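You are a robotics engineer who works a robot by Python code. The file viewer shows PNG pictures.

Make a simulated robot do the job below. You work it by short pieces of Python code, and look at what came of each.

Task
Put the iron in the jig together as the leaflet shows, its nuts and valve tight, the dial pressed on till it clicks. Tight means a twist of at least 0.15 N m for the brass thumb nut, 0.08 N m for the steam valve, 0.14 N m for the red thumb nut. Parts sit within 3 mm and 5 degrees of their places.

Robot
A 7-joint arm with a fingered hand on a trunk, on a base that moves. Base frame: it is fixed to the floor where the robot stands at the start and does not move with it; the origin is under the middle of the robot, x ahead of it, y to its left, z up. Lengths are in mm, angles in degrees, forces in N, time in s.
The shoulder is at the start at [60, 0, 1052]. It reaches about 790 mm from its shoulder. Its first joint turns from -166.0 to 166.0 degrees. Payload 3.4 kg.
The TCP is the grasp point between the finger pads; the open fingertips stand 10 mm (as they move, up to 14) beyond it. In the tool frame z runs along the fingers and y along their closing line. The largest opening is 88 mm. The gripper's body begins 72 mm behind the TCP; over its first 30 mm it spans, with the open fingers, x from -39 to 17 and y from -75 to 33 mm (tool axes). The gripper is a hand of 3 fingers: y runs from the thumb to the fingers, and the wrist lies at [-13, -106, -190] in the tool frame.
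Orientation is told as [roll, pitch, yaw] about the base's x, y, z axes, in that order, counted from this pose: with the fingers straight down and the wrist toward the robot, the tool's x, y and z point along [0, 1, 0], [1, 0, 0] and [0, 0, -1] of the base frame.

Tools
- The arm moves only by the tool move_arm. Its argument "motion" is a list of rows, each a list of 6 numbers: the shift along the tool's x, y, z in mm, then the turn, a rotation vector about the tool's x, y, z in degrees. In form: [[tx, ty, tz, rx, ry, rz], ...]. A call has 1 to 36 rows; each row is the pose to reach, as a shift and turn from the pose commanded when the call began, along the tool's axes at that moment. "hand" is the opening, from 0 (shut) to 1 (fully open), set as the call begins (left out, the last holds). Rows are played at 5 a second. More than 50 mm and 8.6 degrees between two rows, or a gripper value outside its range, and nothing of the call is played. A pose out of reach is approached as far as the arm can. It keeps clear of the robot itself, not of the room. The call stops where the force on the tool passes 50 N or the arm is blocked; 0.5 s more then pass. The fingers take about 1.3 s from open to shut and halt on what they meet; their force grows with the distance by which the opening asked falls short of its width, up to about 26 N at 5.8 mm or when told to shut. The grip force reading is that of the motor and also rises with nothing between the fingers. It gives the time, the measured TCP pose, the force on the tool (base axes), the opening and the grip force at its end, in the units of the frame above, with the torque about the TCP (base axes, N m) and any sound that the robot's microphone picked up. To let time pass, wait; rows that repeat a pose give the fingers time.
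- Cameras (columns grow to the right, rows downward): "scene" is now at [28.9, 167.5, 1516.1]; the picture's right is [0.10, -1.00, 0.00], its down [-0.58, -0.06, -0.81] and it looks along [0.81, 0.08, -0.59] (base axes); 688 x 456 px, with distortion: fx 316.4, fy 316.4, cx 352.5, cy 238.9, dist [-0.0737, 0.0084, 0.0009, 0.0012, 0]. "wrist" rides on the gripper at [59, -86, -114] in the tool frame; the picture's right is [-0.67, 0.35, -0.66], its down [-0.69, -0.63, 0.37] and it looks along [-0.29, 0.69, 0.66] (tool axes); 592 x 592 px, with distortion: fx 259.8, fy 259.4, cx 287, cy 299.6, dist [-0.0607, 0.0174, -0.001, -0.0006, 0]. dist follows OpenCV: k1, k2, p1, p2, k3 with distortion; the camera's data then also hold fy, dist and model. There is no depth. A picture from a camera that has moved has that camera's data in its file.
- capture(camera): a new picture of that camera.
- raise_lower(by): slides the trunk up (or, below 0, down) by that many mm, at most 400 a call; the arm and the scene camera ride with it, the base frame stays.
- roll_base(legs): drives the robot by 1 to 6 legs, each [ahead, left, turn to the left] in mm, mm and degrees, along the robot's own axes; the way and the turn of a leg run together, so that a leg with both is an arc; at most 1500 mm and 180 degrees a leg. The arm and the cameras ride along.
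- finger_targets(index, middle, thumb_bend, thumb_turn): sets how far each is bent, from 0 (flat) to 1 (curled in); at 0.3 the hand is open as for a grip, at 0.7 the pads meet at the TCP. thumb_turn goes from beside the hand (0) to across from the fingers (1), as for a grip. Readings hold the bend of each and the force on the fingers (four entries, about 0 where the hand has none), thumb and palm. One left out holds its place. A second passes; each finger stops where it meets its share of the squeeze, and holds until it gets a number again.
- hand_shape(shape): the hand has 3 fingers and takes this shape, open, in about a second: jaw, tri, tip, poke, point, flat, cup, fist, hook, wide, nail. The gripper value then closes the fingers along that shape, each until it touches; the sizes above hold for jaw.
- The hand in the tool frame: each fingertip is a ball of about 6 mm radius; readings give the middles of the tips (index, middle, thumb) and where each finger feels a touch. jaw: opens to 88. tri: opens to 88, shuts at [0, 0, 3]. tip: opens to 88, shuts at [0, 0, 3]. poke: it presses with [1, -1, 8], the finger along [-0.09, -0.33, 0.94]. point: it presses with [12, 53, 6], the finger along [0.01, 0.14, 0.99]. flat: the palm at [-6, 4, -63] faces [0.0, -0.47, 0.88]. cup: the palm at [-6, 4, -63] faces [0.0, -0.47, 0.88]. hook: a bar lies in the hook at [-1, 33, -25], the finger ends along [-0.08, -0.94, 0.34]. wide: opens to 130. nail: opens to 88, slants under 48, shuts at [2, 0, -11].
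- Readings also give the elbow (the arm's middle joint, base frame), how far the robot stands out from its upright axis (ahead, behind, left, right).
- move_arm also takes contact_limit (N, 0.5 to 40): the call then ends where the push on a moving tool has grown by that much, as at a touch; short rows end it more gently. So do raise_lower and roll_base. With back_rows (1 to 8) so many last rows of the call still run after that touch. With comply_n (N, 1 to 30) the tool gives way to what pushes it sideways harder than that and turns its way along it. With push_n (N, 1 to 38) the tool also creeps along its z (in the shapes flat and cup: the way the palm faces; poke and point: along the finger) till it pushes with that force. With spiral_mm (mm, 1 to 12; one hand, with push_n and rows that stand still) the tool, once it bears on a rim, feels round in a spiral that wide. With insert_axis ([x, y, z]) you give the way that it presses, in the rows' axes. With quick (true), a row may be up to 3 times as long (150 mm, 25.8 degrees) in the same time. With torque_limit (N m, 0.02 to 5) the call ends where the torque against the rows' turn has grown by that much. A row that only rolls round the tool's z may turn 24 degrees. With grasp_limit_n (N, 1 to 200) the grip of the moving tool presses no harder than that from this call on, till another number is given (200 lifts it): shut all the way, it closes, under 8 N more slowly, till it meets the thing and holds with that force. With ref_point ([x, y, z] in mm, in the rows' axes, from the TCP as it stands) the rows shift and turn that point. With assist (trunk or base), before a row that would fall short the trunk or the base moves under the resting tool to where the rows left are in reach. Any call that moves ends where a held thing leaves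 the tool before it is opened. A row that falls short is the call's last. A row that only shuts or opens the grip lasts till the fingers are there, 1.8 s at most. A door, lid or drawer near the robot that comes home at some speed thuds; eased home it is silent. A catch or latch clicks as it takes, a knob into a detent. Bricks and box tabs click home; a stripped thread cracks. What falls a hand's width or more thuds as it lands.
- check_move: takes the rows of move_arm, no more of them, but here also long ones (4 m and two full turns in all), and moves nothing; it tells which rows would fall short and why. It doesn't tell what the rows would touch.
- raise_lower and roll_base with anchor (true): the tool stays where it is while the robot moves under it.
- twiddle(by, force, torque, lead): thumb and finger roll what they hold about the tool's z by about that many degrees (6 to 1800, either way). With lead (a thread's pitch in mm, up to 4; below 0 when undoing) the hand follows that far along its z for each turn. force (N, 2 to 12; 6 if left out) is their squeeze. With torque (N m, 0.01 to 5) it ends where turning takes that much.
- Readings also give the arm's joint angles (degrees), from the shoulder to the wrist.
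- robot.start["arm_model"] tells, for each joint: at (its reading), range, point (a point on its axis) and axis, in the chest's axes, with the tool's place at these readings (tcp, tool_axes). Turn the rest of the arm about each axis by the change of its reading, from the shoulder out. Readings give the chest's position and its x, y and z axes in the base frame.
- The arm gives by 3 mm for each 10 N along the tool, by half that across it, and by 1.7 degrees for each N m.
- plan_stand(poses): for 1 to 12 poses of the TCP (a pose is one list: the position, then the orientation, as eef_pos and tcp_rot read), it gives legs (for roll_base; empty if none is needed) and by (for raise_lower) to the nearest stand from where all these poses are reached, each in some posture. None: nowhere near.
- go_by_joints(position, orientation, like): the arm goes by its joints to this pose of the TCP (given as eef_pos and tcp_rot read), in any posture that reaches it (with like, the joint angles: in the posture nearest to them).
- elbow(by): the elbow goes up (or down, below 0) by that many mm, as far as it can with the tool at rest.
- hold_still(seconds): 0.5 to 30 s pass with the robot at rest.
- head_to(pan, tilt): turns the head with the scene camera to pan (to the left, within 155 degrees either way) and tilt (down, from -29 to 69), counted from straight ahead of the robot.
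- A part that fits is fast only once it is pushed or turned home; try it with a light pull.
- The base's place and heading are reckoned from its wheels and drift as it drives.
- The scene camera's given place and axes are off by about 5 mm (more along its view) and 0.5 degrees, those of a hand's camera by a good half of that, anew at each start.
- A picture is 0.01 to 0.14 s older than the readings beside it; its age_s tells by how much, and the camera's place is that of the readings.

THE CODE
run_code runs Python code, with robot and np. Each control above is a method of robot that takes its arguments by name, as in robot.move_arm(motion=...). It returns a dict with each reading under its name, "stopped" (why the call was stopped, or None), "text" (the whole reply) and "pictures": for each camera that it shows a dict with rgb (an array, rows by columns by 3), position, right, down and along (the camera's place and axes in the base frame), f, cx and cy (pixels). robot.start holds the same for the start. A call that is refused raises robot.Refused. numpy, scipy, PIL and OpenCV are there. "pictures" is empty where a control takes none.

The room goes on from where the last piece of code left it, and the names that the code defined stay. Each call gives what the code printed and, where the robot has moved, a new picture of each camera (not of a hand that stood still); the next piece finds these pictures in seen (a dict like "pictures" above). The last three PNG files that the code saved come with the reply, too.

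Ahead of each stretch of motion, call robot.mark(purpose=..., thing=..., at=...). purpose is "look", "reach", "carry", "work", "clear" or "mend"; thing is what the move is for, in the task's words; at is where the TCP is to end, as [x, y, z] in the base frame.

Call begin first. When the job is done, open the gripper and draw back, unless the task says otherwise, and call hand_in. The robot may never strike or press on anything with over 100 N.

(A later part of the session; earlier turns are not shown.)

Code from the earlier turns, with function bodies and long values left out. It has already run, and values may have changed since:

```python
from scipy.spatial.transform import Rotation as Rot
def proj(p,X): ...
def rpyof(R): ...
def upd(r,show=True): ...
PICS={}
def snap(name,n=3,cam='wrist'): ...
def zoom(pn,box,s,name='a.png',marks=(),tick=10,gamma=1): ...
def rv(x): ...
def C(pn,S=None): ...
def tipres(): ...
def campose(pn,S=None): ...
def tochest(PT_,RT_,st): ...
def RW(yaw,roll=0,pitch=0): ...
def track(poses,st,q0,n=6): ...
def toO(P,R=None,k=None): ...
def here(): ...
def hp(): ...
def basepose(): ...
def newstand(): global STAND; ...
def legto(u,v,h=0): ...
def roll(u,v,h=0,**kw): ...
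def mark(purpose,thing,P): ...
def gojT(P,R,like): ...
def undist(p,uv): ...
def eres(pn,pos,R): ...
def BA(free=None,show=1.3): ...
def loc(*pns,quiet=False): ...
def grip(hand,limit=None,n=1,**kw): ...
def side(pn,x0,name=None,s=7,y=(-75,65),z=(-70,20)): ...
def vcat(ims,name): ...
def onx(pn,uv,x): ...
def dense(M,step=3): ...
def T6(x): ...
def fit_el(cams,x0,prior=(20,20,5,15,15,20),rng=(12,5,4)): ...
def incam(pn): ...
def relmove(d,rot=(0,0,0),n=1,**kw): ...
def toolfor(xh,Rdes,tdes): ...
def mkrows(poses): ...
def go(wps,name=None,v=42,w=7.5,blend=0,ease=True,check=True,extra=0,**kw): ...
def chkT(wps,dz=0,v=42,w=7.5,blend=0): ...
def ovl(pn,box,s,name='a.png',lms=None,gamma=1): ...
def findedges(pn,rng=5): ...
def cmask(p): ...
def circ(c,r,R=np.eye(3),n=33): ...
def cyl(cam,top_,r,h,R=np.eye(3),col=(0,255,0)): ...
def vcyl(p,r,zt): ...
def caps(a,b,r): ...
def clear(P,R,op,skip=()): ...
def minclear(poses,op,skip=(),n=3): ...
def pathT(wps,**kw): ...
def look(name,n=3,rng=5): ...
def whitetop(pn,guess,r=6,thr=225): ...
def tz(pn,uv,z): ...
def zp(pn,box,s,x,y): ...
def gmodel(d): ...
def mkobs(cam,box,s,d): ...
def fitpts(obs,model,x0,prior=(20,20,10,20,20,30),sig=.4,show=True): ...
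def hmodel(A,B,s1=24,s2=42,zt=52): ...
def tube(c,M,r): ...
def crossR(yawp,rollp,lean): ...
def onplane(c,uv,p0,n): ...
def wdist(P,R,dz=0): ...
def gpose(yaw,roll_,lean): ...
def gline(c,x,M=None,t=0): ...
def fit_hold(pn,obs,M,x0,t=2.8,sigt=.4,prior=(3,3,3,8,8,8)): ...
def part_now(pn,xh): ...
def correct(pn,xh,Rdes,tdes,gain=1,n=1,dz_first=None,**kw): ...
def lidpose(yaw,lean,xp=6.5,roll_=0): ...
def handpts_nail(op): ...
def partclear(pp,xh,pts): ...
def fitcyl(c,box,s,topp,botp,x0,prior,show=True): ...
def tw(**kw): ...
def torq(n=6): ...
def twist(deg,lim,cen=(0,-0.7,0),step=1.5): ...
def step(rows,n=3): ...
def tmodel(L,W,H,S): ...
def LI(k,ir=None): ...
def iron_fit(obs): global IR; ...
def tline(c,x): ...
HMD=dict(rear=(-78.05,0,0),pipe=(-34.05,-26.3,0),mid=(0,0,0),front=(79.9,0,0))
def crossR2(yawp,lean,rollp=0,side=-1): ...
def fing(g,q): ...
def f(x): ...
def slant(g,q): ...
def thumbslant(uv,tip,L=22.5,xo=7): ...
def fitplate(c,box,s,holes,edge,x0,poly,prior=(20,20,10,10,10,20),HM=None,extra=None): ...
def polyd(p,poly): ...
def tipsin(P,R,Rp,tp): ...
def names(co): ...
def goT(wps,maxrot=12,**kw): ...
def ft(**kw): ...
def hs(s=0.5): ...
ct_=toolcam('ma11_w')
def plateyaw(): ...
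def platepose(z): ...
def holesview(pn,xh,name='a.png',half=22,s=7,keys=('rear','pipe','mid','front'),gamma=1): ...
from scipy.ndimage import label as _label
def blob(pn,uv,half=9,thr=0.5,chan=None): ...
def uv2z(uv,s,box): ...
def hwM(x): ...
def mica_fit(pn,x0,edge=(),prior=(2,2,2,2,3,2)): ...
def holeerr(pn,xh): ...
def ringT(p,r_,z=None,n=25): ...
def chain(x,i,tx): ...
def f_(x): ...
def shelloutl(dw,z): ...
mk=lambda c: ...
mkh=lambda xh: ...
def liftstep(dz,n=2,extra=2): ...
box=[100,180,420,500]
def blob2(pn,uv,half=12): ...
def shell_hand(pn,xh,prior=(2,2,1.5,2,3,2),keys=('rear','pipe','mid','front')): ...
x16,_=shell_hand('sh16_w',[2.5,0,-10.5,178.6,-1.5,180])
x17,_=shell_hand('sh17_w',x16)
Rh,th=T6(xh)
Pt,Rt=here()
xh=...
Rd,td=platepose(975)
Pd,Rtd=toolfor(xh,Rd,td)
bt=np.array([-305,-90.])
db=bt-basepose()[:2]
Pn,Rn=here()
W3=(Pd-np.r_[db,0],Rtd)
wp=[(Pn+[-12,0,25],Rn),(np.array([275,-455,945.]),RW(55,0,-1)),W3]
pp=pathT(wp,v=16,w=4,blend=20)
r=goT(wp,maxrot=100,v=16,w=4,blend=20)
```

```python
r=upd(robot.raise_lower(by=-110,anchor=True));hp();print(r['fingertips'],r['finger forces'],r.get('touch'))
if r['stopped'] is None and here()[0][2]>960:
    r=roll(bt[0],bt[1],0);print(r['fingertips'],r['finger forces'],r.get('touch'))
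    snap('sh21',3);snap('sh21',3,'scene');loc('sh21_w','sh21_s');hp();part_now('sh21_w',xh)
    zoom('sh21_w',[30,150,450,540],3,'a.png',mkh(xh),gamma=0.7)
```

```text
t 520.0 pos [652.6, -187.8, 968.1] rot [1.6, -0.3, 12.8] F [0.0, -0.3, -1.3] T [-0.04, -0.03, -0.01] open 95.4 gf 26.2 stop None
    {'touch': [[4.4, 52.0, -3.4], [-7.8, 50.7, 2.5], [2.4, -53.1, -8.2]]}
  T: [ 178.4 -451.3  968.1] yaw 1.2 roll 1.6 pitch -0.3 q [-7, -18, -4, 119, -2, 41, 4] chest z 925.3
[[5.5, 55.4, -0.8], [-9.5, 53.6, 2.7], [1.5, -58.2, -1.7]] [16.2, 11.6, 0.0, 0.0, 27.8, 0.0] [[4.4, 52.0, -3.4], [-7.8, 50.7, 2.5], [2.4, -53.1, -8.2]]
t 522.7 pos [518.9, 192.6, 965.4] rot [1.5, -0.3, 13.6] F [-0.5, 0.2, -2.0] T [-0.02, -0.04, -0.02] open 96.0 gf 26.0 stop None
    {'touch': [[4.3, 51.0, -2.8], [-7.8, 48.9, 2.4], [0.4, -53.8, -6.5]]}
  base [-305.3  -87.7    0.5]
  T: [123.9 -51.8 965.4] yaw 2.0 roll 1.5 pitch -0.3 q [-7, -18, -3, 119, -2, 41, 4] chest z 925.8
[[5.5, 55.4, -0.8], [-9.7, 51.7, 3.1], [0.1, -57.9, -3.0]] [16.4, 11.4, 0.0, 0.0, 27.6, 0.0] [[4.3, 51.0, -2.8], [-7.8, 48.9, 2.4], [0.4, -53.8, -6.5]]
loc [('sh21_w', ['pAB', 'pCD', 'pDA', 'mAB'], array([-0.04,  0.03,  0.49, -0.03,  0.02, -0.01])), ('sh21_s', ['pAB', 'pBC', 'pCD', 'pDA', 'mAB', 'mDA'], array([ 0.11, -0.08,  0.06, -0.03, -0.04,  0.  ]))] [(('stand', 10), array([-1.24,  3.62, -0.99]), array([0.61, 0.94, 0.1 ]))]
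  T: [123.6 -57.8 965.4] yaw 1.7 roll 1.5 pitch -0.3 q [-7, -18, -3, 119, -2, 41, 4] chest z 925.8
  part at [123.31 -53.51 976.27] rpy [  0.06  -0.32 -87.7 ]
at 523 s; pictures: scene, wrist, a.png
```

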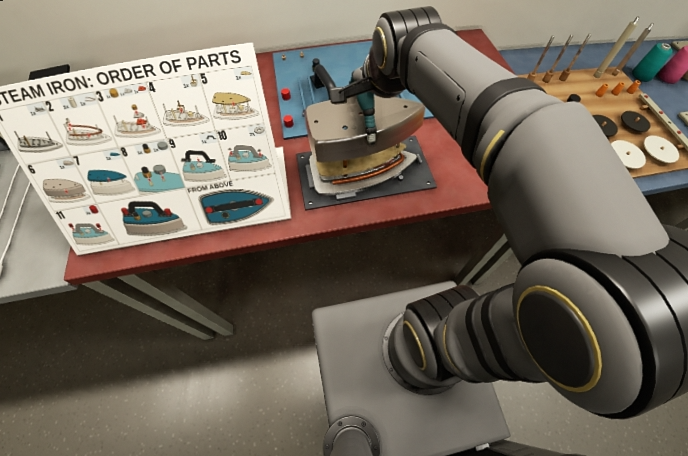

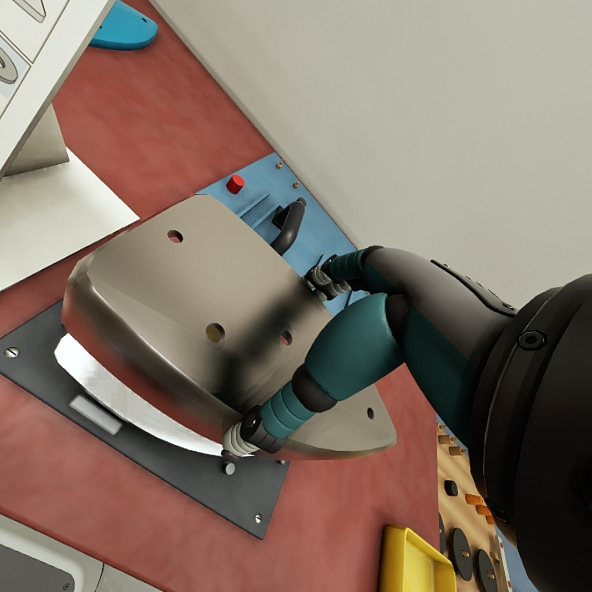

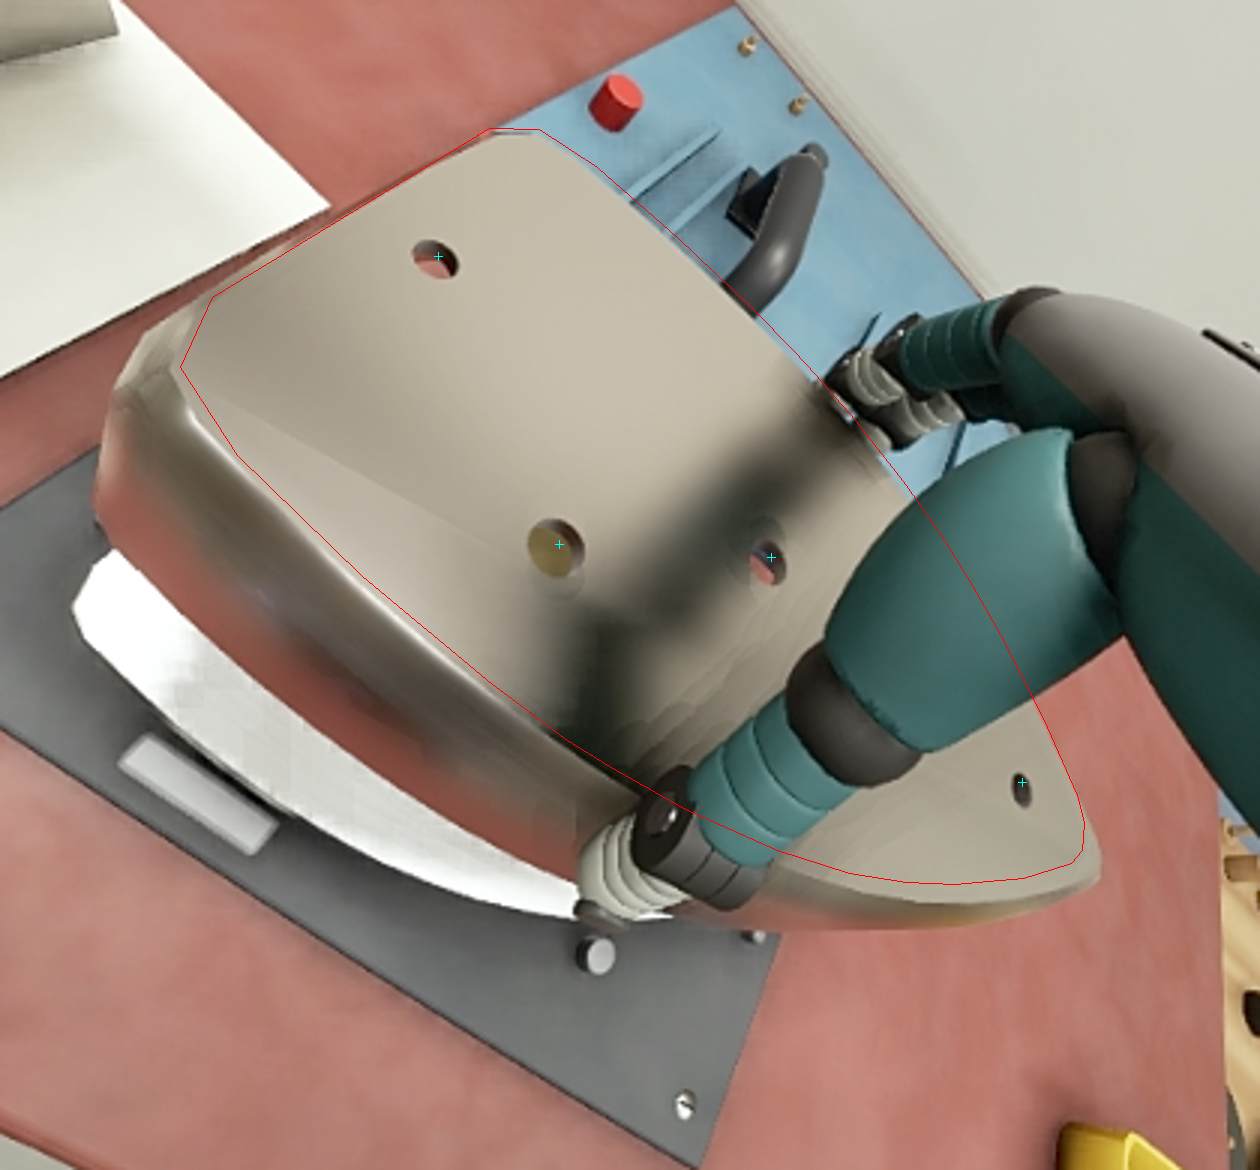

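```python
box=[30,150,450,540]
xh=fitpts(mkobs(ct_,box,3,{'rear':(436,259),'pipe':(556,548),'mid':(767,563),'front':(1021,790)}),HMD,xh,prior=(2,2,1.0,.7,2,2))
Rd,td=platepose(923)
d,rot=correct('sh21_w',xh,Rd,td)
Pn,Rn=here();Rn=Rot.from_rotvec(rot,degrees=True).as_matrix()@Rn
r=goT([(Pn+d*[1,1,0.2],Rn),(Pn+d+[0,0,5],Rn),(Pn+d,Rn)],v=8,contact_limit=2.5,extra=1)
look('sh22');holeerr('sh22_w',xh);holesview('sh22_w',xh);zoom('sh22_w',box,3,'b.png',mkh(xh),gamma=0.7)
```

```text
fit [  3.88  -1.32  -9.34 179.5    1.87 179.75] rms 0.19 px sd [0.13 0.23 0.3  0.63 0.22 0.17]
  corr [  3.16   0.87 -52.99] [ 0.34 -0.23 -0.26]
t 525.4 pos [520.8, 193.7, 914.4] rot [2.0, -0.5, 13.0] F [0.4, -0.3, -2.7] T [0.03, 0.0, 0.0] open 96.0 gf 25.5 stop None
    {'touch': [[4.7, 50.8, -3.0], [-8.6, 49.6, 3.1], [0.6, -54.3, -6.8]], "joints allow a turn about the tool's z of": [160.0, -180.0]}
  T: [125.7 -57.1 914.4] yaw 1.1 roll 2.0 pitch -0.5 q [-7, -15, -3, 127, -2, 31, 4] chest z 925.8
  cam says [126.35 -56.6  914.06] [ 2.01 -0.42  1.1 ] ['pAB', 'pCD', 'pDA', 'mAB', 'mCD', 'mDA']
  part at [124.9  -53.08 923.52] rpy [ -0.07   0.14 -88.65]
    rear [-0.14 -0.3   7.87]
    front [-0.8  -0.28  7.47]
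    pipe [-0.33 -0.23 15.52]
    mid [-0.46 -0.29 21.22]
at 525 s; pictures: scene, wrist, a.png, b.png
```

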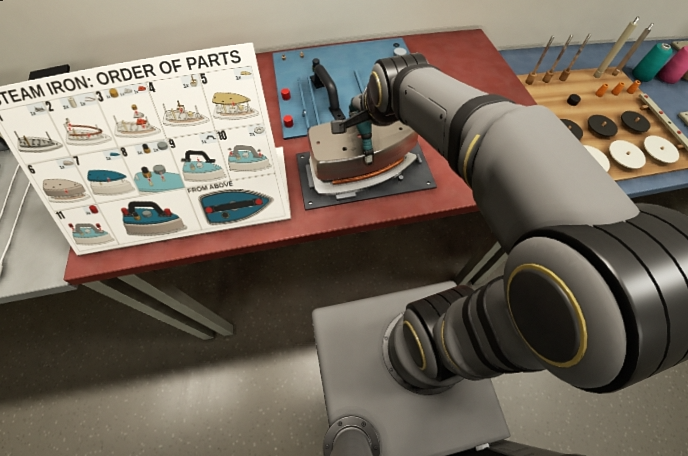

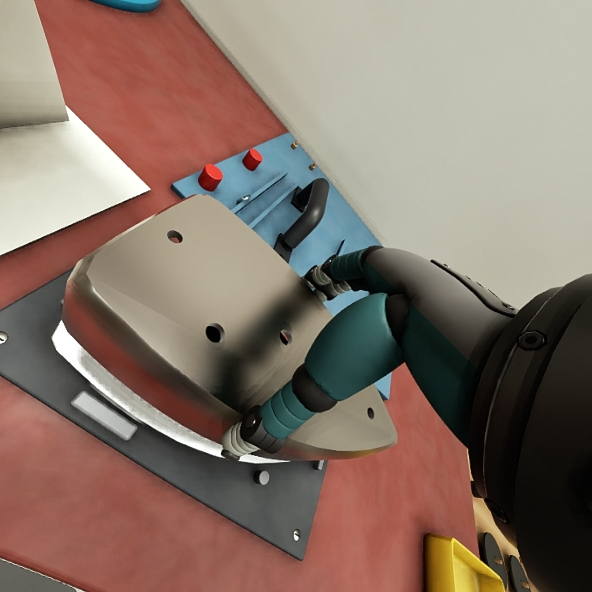

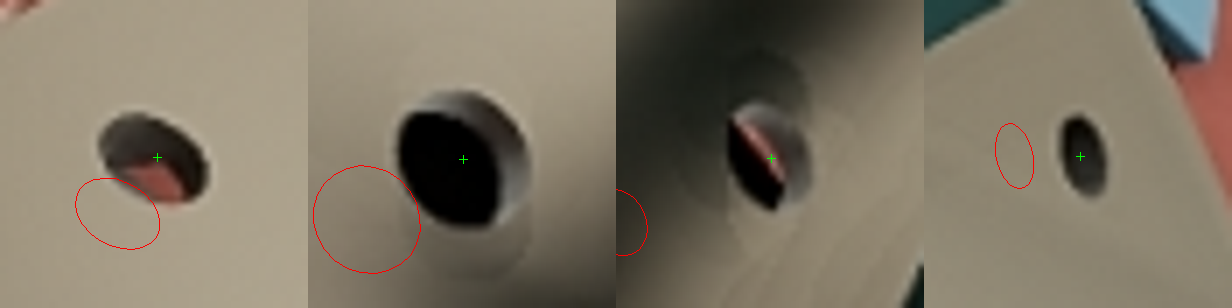

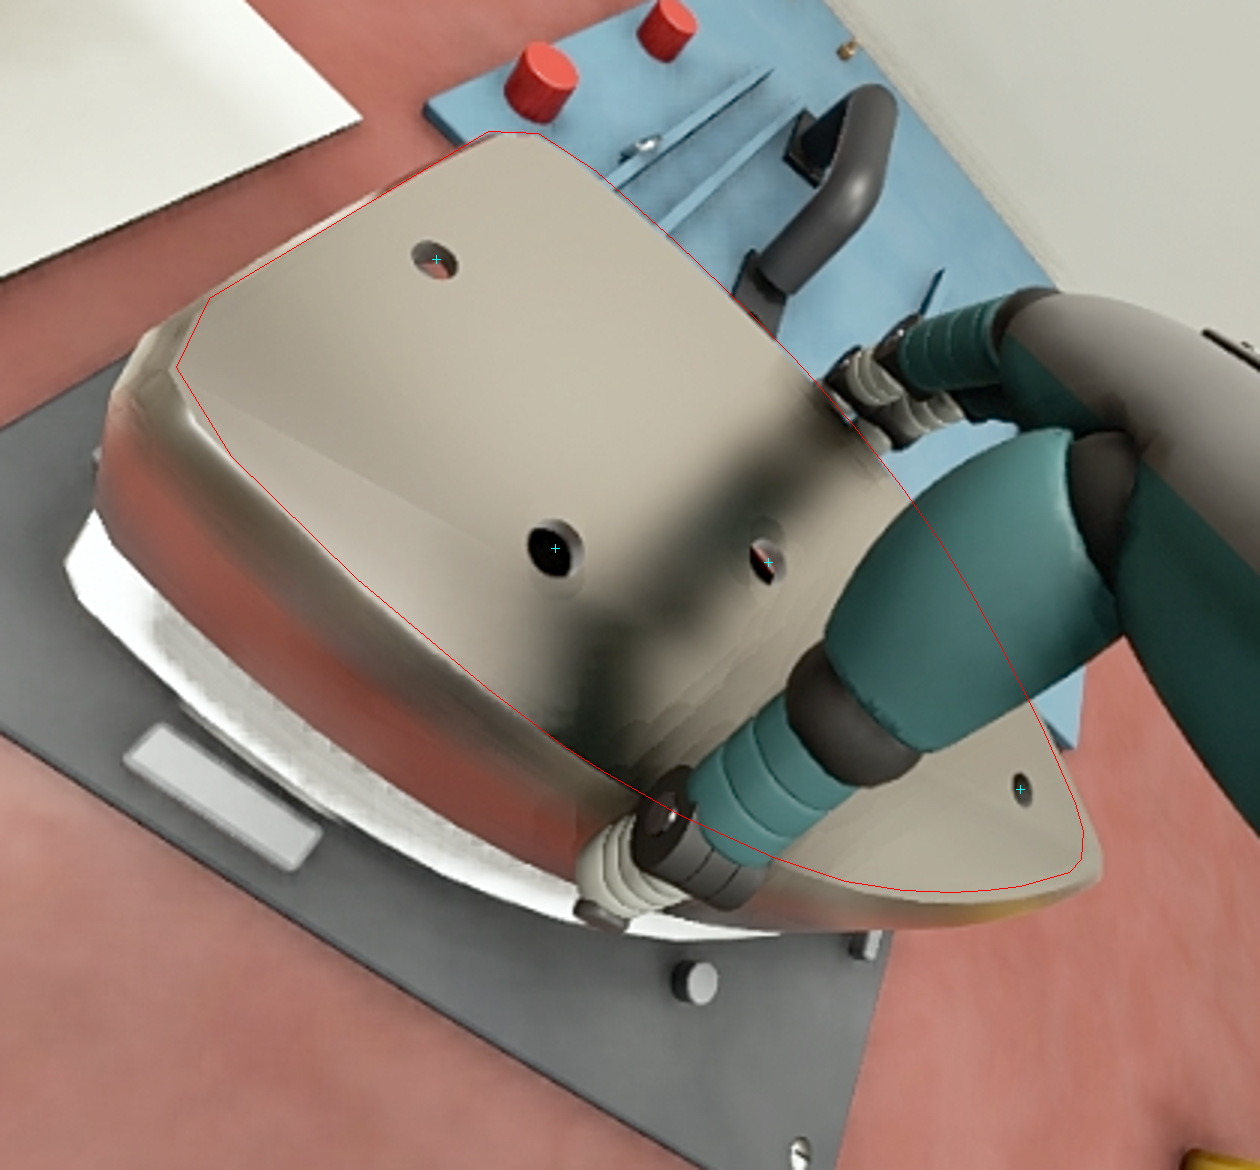

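```python
r=relmove([0.35,0.25,-9],[0,0,0.12],n=9,contact_limit=1.5,extra=1)
look('sh23');holeerr('sh23_w',xh);holesview('sh23_w',xh)
```

```text
t 528.1 pos [521.6, 195.7, 904.4] rot [1.9, -0.3, 13.4] F [-0.4, -0.8, -2.2] T [-0.06, -0.01, -0.06] open 96.0 gf 26.2 stop None
    {'touch': [[5.0, 51.2, -3.1], [-9.2, 49.6, 2.8], [1.0, -54.1, -7.6]], "joints allow a turn about the tool's z of": [160.0, -170.0]}
  T: [126.9 -55.4 904.4] yaw 1.5 roll 1.9 pitch -0.3 q [-7, -14, -4, 128, -1, 29, 4] chest z 925.8
  cam says [127.45 -56.1  904.64] [ 1.81 -0.4   1.5 ] ['pAB', 'pCD', 'pDA', 'mAB', 'mCD', 'mDA']
  part at [125.98 -52.55 914.09] rpy [ -0.09  -0.06 -88.25]
    rear [ 0.4   0.22 -1.84]
    front [ 0.84  0.26 -1.68]
    pipe [0.51 0.11 5.98]
    mid [ 0.61  0.24 11.79]
at 528 s; pictures: scene, wrist, a.png
```

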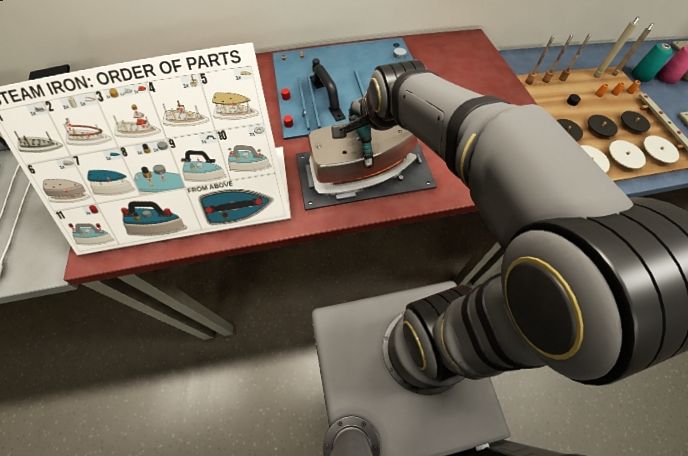

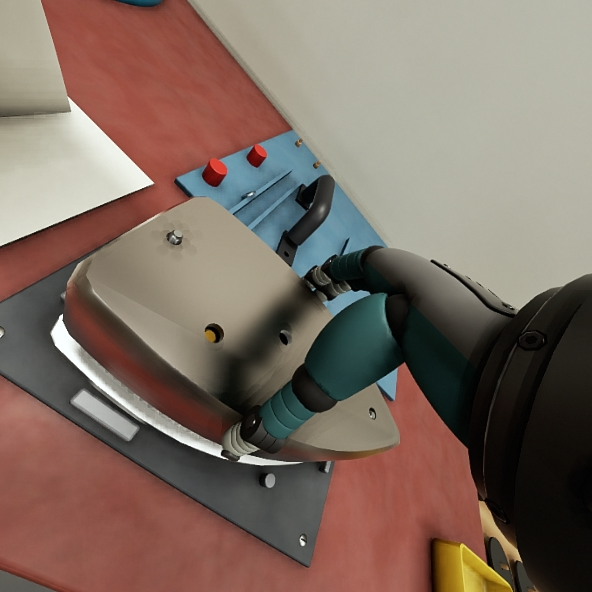

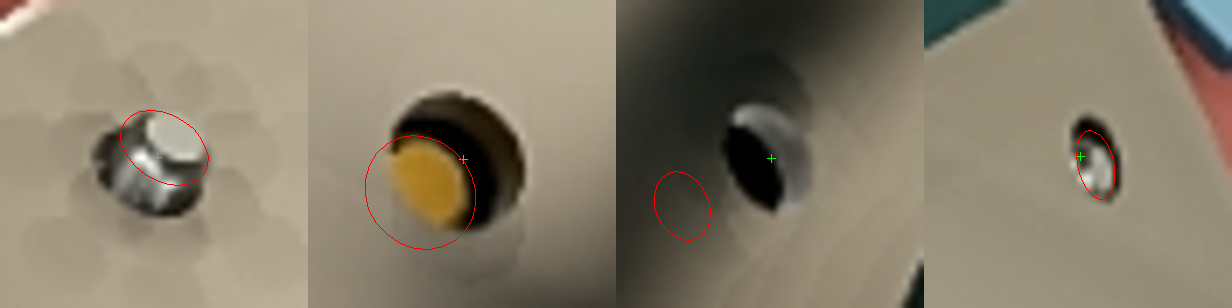

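```python
r=relmove([-0.7,-0.2,-16],[0.3,0,-0.15],n=9,contact_limit=2,extra=1)
look('sh24');holeerr('sh24_w',xh);holesview('sh24_w',xh)
```

```text
t 530.3 pos [521.5, 195.7, 888.7] rot [2.4, -0.4, 13.4] F [-0.1, -0.9, -2.1] T [-0.01, -0.03, -0.06] open 96.0 gf 25.8 stop None
    {'touch': [[5.1, 51.7, -2.6], [-9.4, 49.1, 2.9], [1.5, -53.9, -7.3]], "joints allow a turn about the tool's z of": [160.0, 0.0]}
  T: [126.8 -55.3 888.7] yaw 1.5 roll 2.4 pitch -0.4 q [-8, -13, -4, 130, -1, 26, 3] chest z 925.8
  cam says [127.11 -56.1  888.94] [ 2.23 -0.49  1.46] ['pAB', 'pCD', 'pDA', 'mAB', 'mCD', 'mDA']
  part at [125.62 -52.62 898.42] rpy [  0.01   0.36 -88.29]
    rear [  0.09   0.15 -16.94]
    front [  0.44   0.19 -17.94]
    pipe [ 0.18  0.05 -9.49]
    mid [ 0.26  0.17 -3.88]
at 530 s; pictures: scene, wrist, a.png
```

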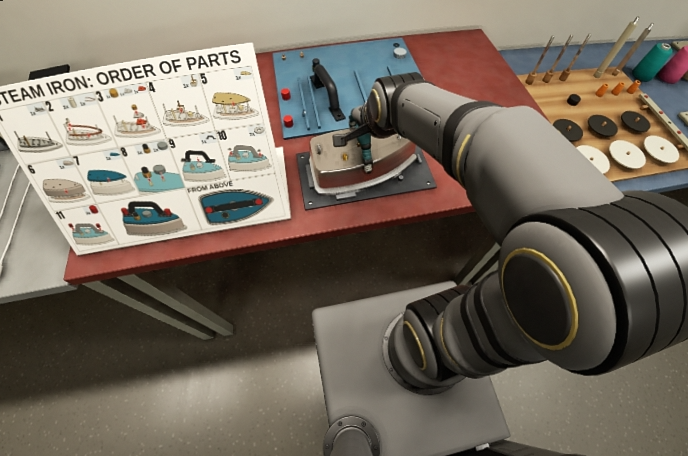

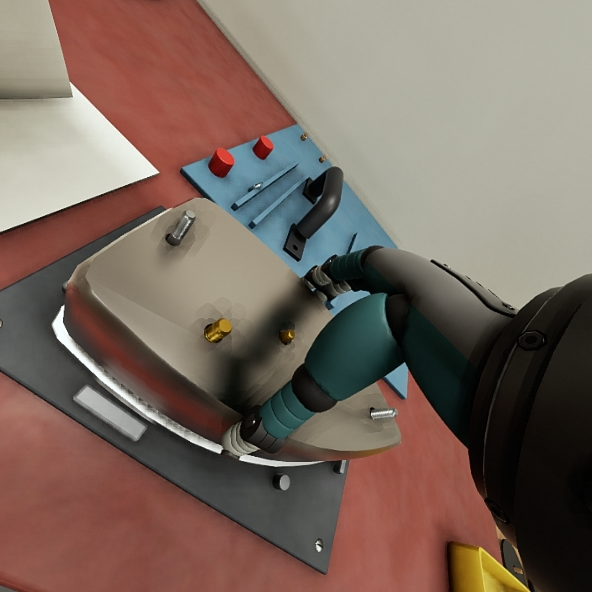

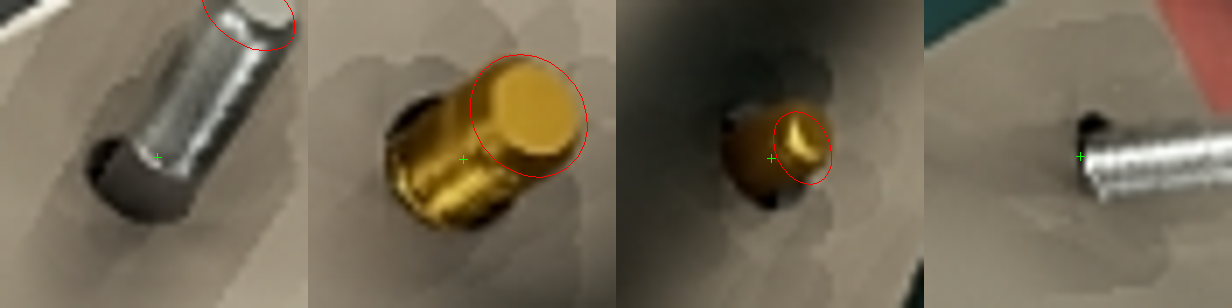

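```python
r=relmove([-0.3,0,-18],[0.6,0,-0.1],n=10,contact_limit=3.5,extra=1)
look('sh25');holeerr('sh25_w',xh);zoom('sh25_w',box,3,'a.png',mkh(xh),gamma=0.7)
```

```text
t 532.8 pos [520.9, 194.8, 876.1] rot [2.5, -0.8, 13.3] F [0.7, -0.4, -1.7] T [0.03, -0.08, -0.03] open 96.0 gf 26.1 stop stopped in row 10: the force on the tool changed by as much as was asked; the commanded pose now lies on the row's line, as far along as the tool got
    {'touch': [[4.5, 50.5, -2.7], [-9.3, 49.0, 2.5], [0.8, -53.6, -6.7]], "joints allow a turn about the tool's z of": [0.0, 0.0], 'stopped in row 10': "the force on the tool changed by as much as was asked; the commanded pose now lies on the row's line, as far along as the tool got"}
  T: [126.  -56.1 876.1] yaw 1.4 roll 2.5 pitch -0.8 q [-8, -12, -4, 132, 0, 22, 3] chest z 925.8
  cam says [127.05 -55.53 876.49] [ 2.5  -0.89  1.34] ['pAB', 'pCD', 'pDA', 'mAB', 'mDA']
  part at [125.51 -52.09 885.97] rpy [  0.4    0.63 -88.4 ]
    rear [  0.12   0.67 -29.03]
    front [  0.17   0.71 -30.75]
    pipe [  0.12   0.63 -21.96]
    mid [  0.14   0.69 -16.33]
at 533 s; pictures: scene, wrist, a.png
```

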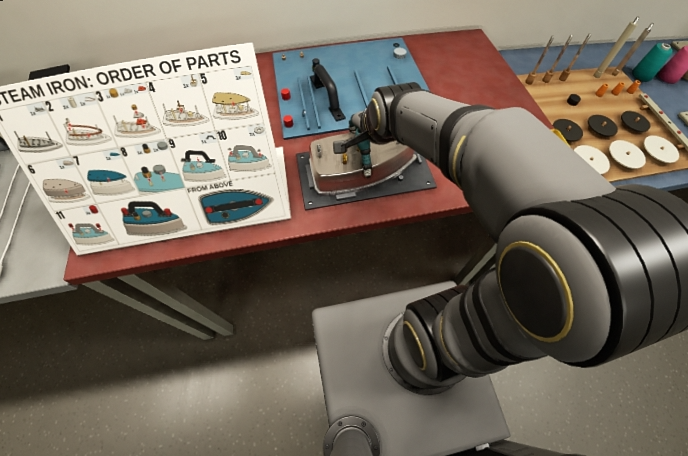

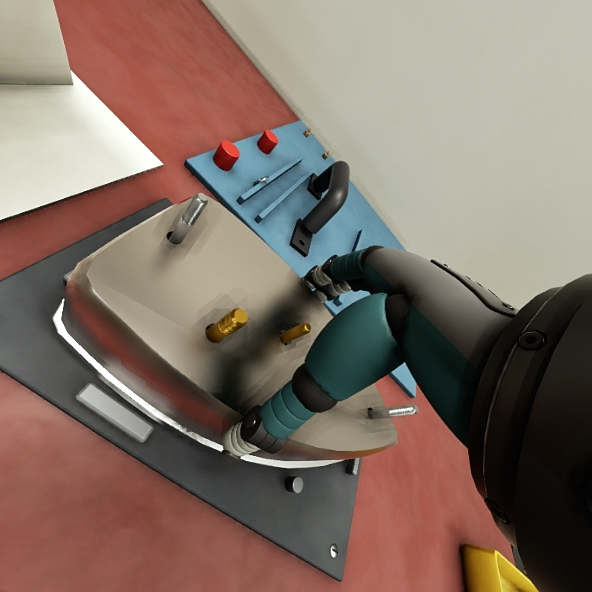

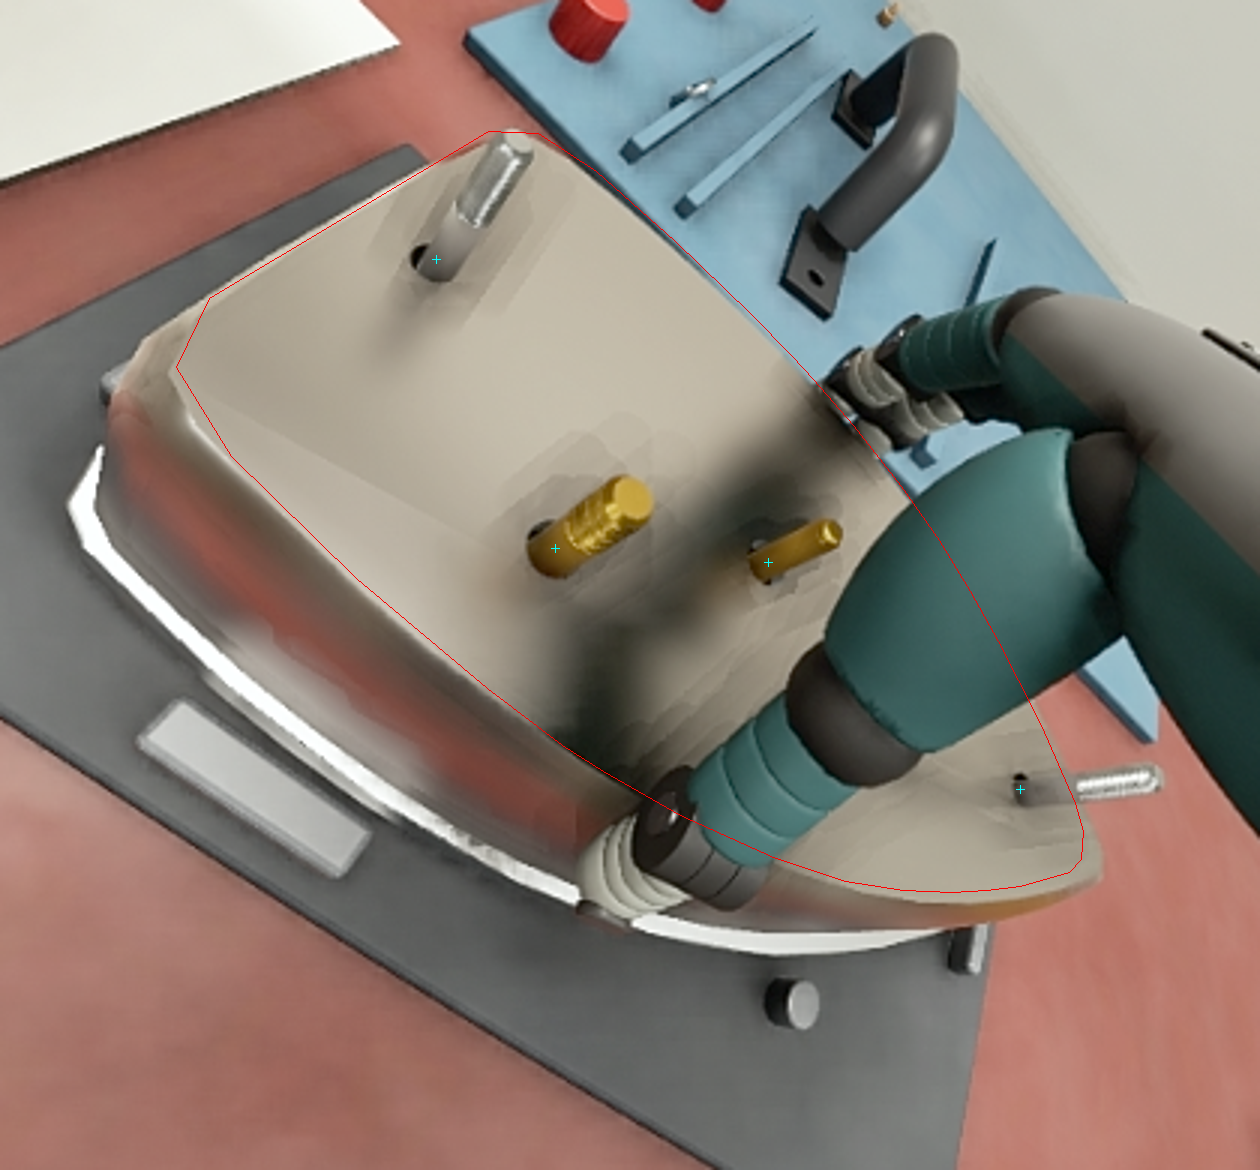

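```python
r=relmove([0,-0.4,-3.0],[-0.4,0,0],n=4,extra=4)
look('sh26');holeerr('sh26_w',xh)
```

```text
t 534.4 pos [520.6, 194.3, 875.8] rot [2.3, -1.1, 13.1] F [-0.9, 1.2, 4.4] T [0.02, -0.29, 0.01] open 95.2 gf 26.6 stop None
    {'mean force': [0.06, 1.64, 3.97], 'touch': [[5.2, 50.6, -2.6], [-9.0, 49.8, 3.3], [1.2, -53.6, -6.4]], "joints allow a turn about the tool's z of": [0.0, 0.0]}
  T: [125.6 -56.5 875.8] yaw 1.2 roll 2.3 pitch -1.1 q [-7, -12, -4, 132, -1, 22, 4] chest z 925.9
  cam says [126.57 -56.32 875.74] [ 2.29 -1.08  1.17] ['pAB', 'pCD', 'pDA', 'mAB', 'mDA']
  part at [125.01 -52.84 885.21] rpy [  0.59   0.42 -88.57]
    rear [ -0.14  -0.07 -30.07]
    front [ -0.58  -0.04 -31.23]
    pipe [ -0.27  -0.03 -22.93]
    mid [ -0.36  -0.06 -17.09]
at 534 s; pictures: scene, wrist
```

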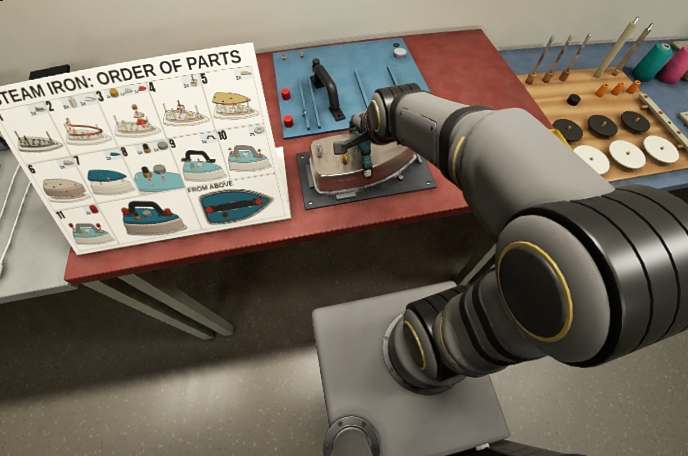

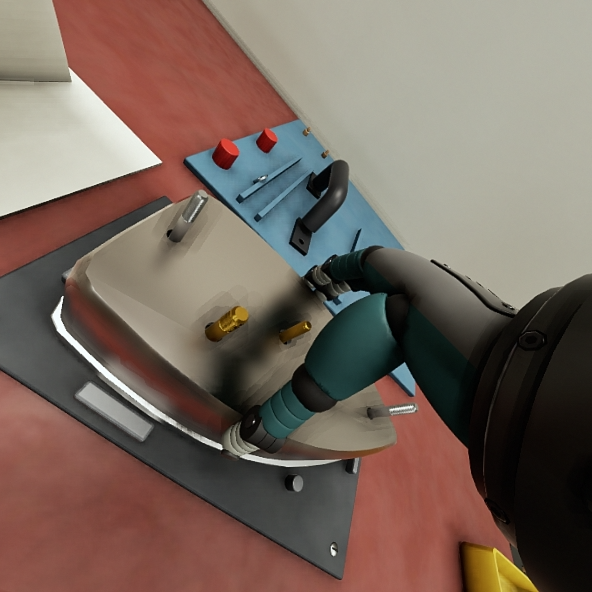

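```python
Pn,Rn=here();mark('clear','chrome shell',Pn+[0,0,110])
r=relmove([0,0,3],n=1,extra=2,hand=0.97);print(r['fingertips'],r.get('touch'))
snap('sh27',2)
r=upd(robot.raise_lower(by=110));hp()
look('sh28');snap('sh28',3,'scene');c=C('sh28_w')
Rs2,ts2=platepose(883.8)
zoom('sh28_w',[60,230,380,540],4,'a.png',mk(c)+[(proj(c,np.array([LI('rs:stud'),LI('fs:stud'),LI('pipe:pipe'),np.r_[ts2[:2],902.3]])),(0,255,0))],gamma=0.8)
zoom('sh28_s',[290,150,450,260],7,'b.png',mk(C('sh28_s')),gamma=0.8)
```

```text
t 535.6 pos [520.8, 194.2, 876.1] rot [2.3, -0.4, 13.1] F [0.1, 0.6, -0.6] T [-0.01, -0.01, 0.06] open 127.0 gf 0.0 stop None
    {'mean force': [0.13, 0.03, 0.69], "joints allow a turn about the tool's z of": [0.0, 0.0]}
  T: [125.8 -56.7 876.1] yaw 1.2 roll 2.3 pitch -0.4 q [-7, -12, -4, 131, -1, 23, 4] chest z 925.8
[[5.2, 69.2, -10.8], [-8.8, 68.4, -7.8], [-0.1, -70.4, -11.3]] None
t 537.5 pos [521.6, 194.7, 985.8] rot [2.3, -0.4, 13.1] F [0.3, -0.1, 0.9] T [0.03, 0.04, -0.03] open 127.4 gf 0.0 stop None
  T: [126.7 -56.3 985.8] yaw 1.2 roll 2.3 pitch -0.4 q [-8, -12, -4, 131, -1, 23, 4] chest z 1035.8
  cam says [126.62 -56.18 986.13] [ 2.15 -0.49  1.19] ['pAB', 'pBC', 'pCD', 'pDA', 'mAB', 'mDA']
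at 537 s; pictures: scene, wrist, a.png, b.png
```

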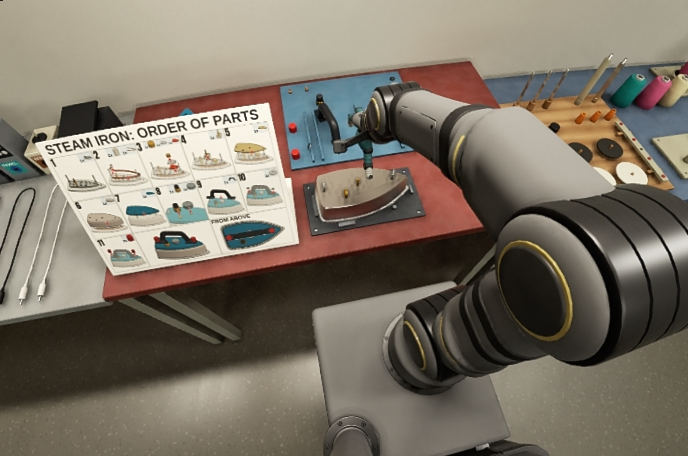

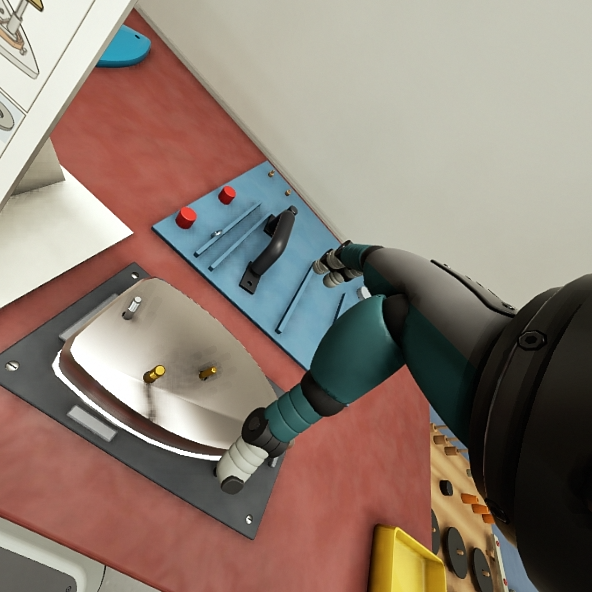

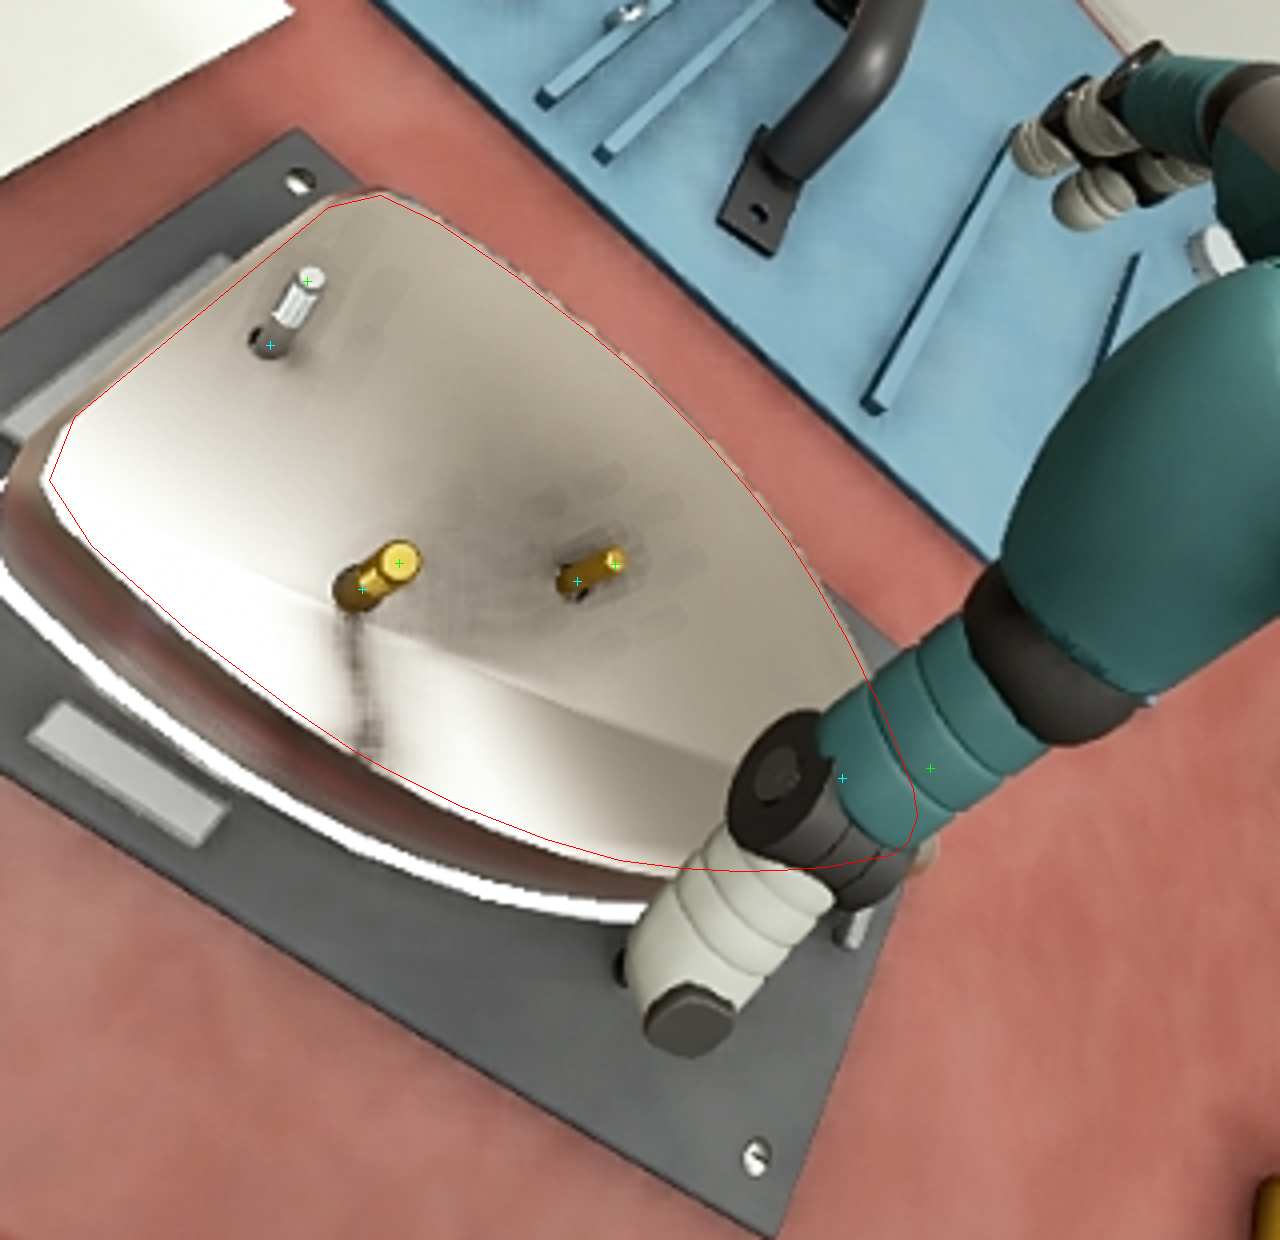

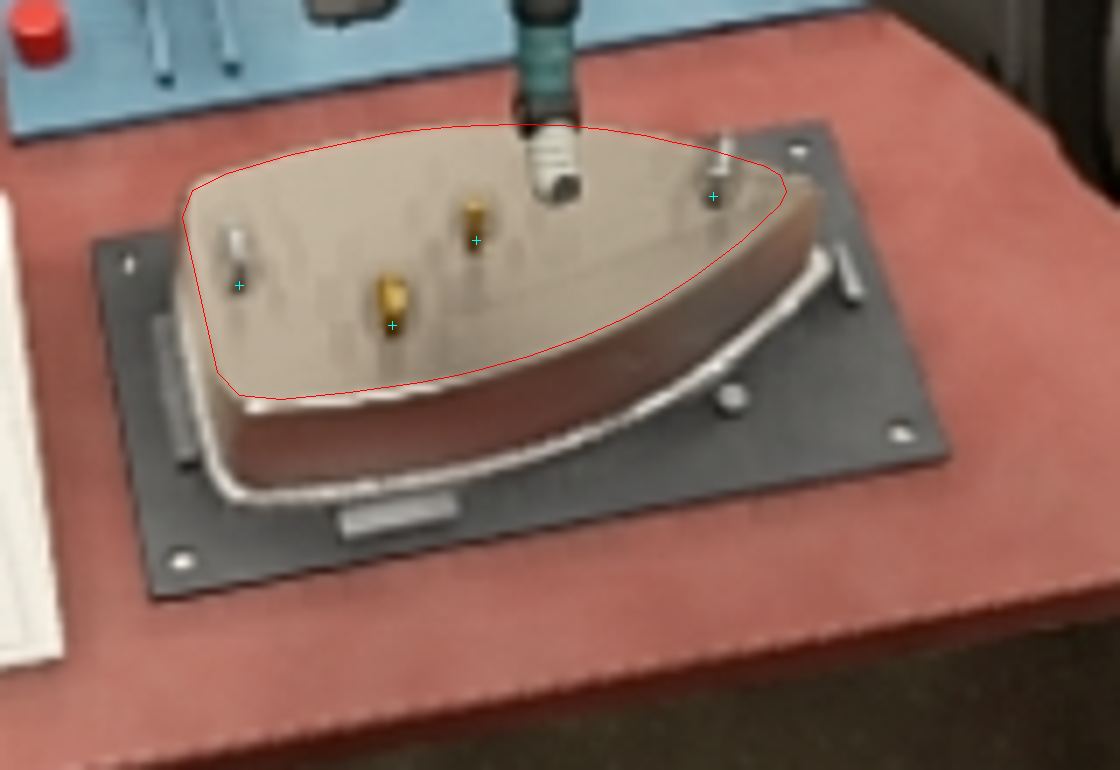

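```python
cv=np.array([445,382,830.])
L_=[]
for k in PICS:
    try:
        c=C(k);X=cv-c['position']
        if X@c['along']>50:
            uv=proj(c,cv)[0];h_,w_=c['rgb'].shape[:2]
            if 15<uv[0]<w_-15 and 10<uv[1]<h_-10:
                px=c['rgb'][int(uv[1])+2,int(uv[0])].astype(int)
                if px[2]>px[0]+40: L_.append((round(np.linalg.norm(X)),k,uv.round(0).tolist(),c['position'].round(0).tolist()))
    except Exception as e: pass
for l in sorted(L_)[:40]: print(l)
zoom('ma13_w',[0,0,180,110],8,'a.png',gamma=0.8)
zoom('sh14_w',[230,0,420,200],6,'b.png',gamma=0.7)
zoom('sh1_s',[0,120,150,330],6,'c.png',gamma=0.9)
```

```text
(440, 'g4_w', [409.0, 238.0], [387.0, -42.0, 931.0])
(440, 'g5_w', [412.0, 239.0], [384.0, -42.0, 930.0])
(444, 'g3_w', [391.0, 243.0], [388.0, -47.0, 926.0])
(448, 'g6_w', [394.0, 245.0], [379.0, -42.0, 958.0])
(455, 'l3_w', [346.0, 24.0], [411.0, -67.0, 898.0])
(457, 'l2_w', [347.0, 22.0], [412.0, -68.0, 900.0])
(458, 'l1_w', [336.0, 33.0], [407.0, -66.0, 915.0])
(458, 'l4_w', [338.0, 32.0], [407.0, -67.0, 912.0])
(475, 'g0_w', [217.0, 119.0], [269.0, -2.0, 1047.0])
(475, 'g1_w', [217.0, 119.0], [269.0, -2.0, 1047.0])
(475, 'ga0_w', [217.0, 119.0], [269.0, -2.0, 1047.0])
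(545, 'ma13_w', [95.0, 59.0], [151.0, -7.0, 1073.0])
(605, 'sm7_w', [381.0, 192.0], [41.0, -44.0, 975.0])
(607, 'sm6_w', [378.0, 194.0], [42.0, -45.0, 983.0])
(608, 'ma20_w', [177.0, 12.0], [13.0, -9.0, 1004.0])
(608, 'ma21_w', [178.0, 12.0], [13.0, -9.0, 1004.0])
(608, 'sm4_w', [372.0, 197.0], [44.0, -44.0, 995.0])
(610, 'sm5_w', [375.0, 196.0], [41.0, -46.0, 991.0])
(615, 'ma19_w', [174.0, 28.0], [13.0, -10.0, 1025.0])
(621, 'ma18_w', [168.0, 43.0], [13.0, -10.0, 1043.0])
(622, 'ma15_w', [173.0, 46.0], [14.0, -11.0, 1045.0])
(623, 'ma17_w', [168.0, 45.0], [13.0, -11.0, 1047.0])
(624, 'ma16_w', [172.0, 49.0], [13.0, -12.0, 1046.0])
(641, 'n15_w', [241.0, 12.0], [17.0, -72.0, 979.0])
(643, 'n14_w', [236.0, 21.0], [19.0, -71.0, 993.0])
(656, 'g7_w', [320.0, 150.0], [35.0, -91.0, 1027.0])
(711, 'el22_w', [388.0, 235.0], [188.0, -255.0, 1015.0])
(734, 'jig1_w', [231.0, 64.0], [-18.0, -132.0, 1077.0])
(761, 'sl7_w', [417.0, 205.0], [266.0, -347.0, 954.0])
(761, 'sl8_w', [417.0, 205.0], [267.0, -348.0, 953.0])
(762, 'sl3_w', [415.0, 208.0], [263.0, -347.0, 959.0])
(762, 'sl4_w', [416.0, 208.0], [263.0, -347.0, 958.0])
(762, 'sl5_w', [416.0, 208.0], [263.0, -347.0, 958.0])
(763, 'sl2_w', [408.0, 214.0], [260.0, -343.0, 980.0])
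(765, 'sl6_w', [409.0, 212.0], [263.0, -346.0, 977.0])
(794, 'sl1_w', [430.0, 245.0], [216.0, -363.0, 982.0])
(836, 't2_w', [295.0, 13.0], [-65.0, -269.0, 951.0])
(837, 't1_w', [288.0, 25.0], [-64.0, -267.0, 974.0])
(840, 't3_w', [288.0, 23.0], [-65.0, -269.0, 975.0])
(946, 'sh2_w', [364.0, 150.0], [307.0, -541.0, 983.0])
at 537 s; pictures: a.png, b.png, c.png
```

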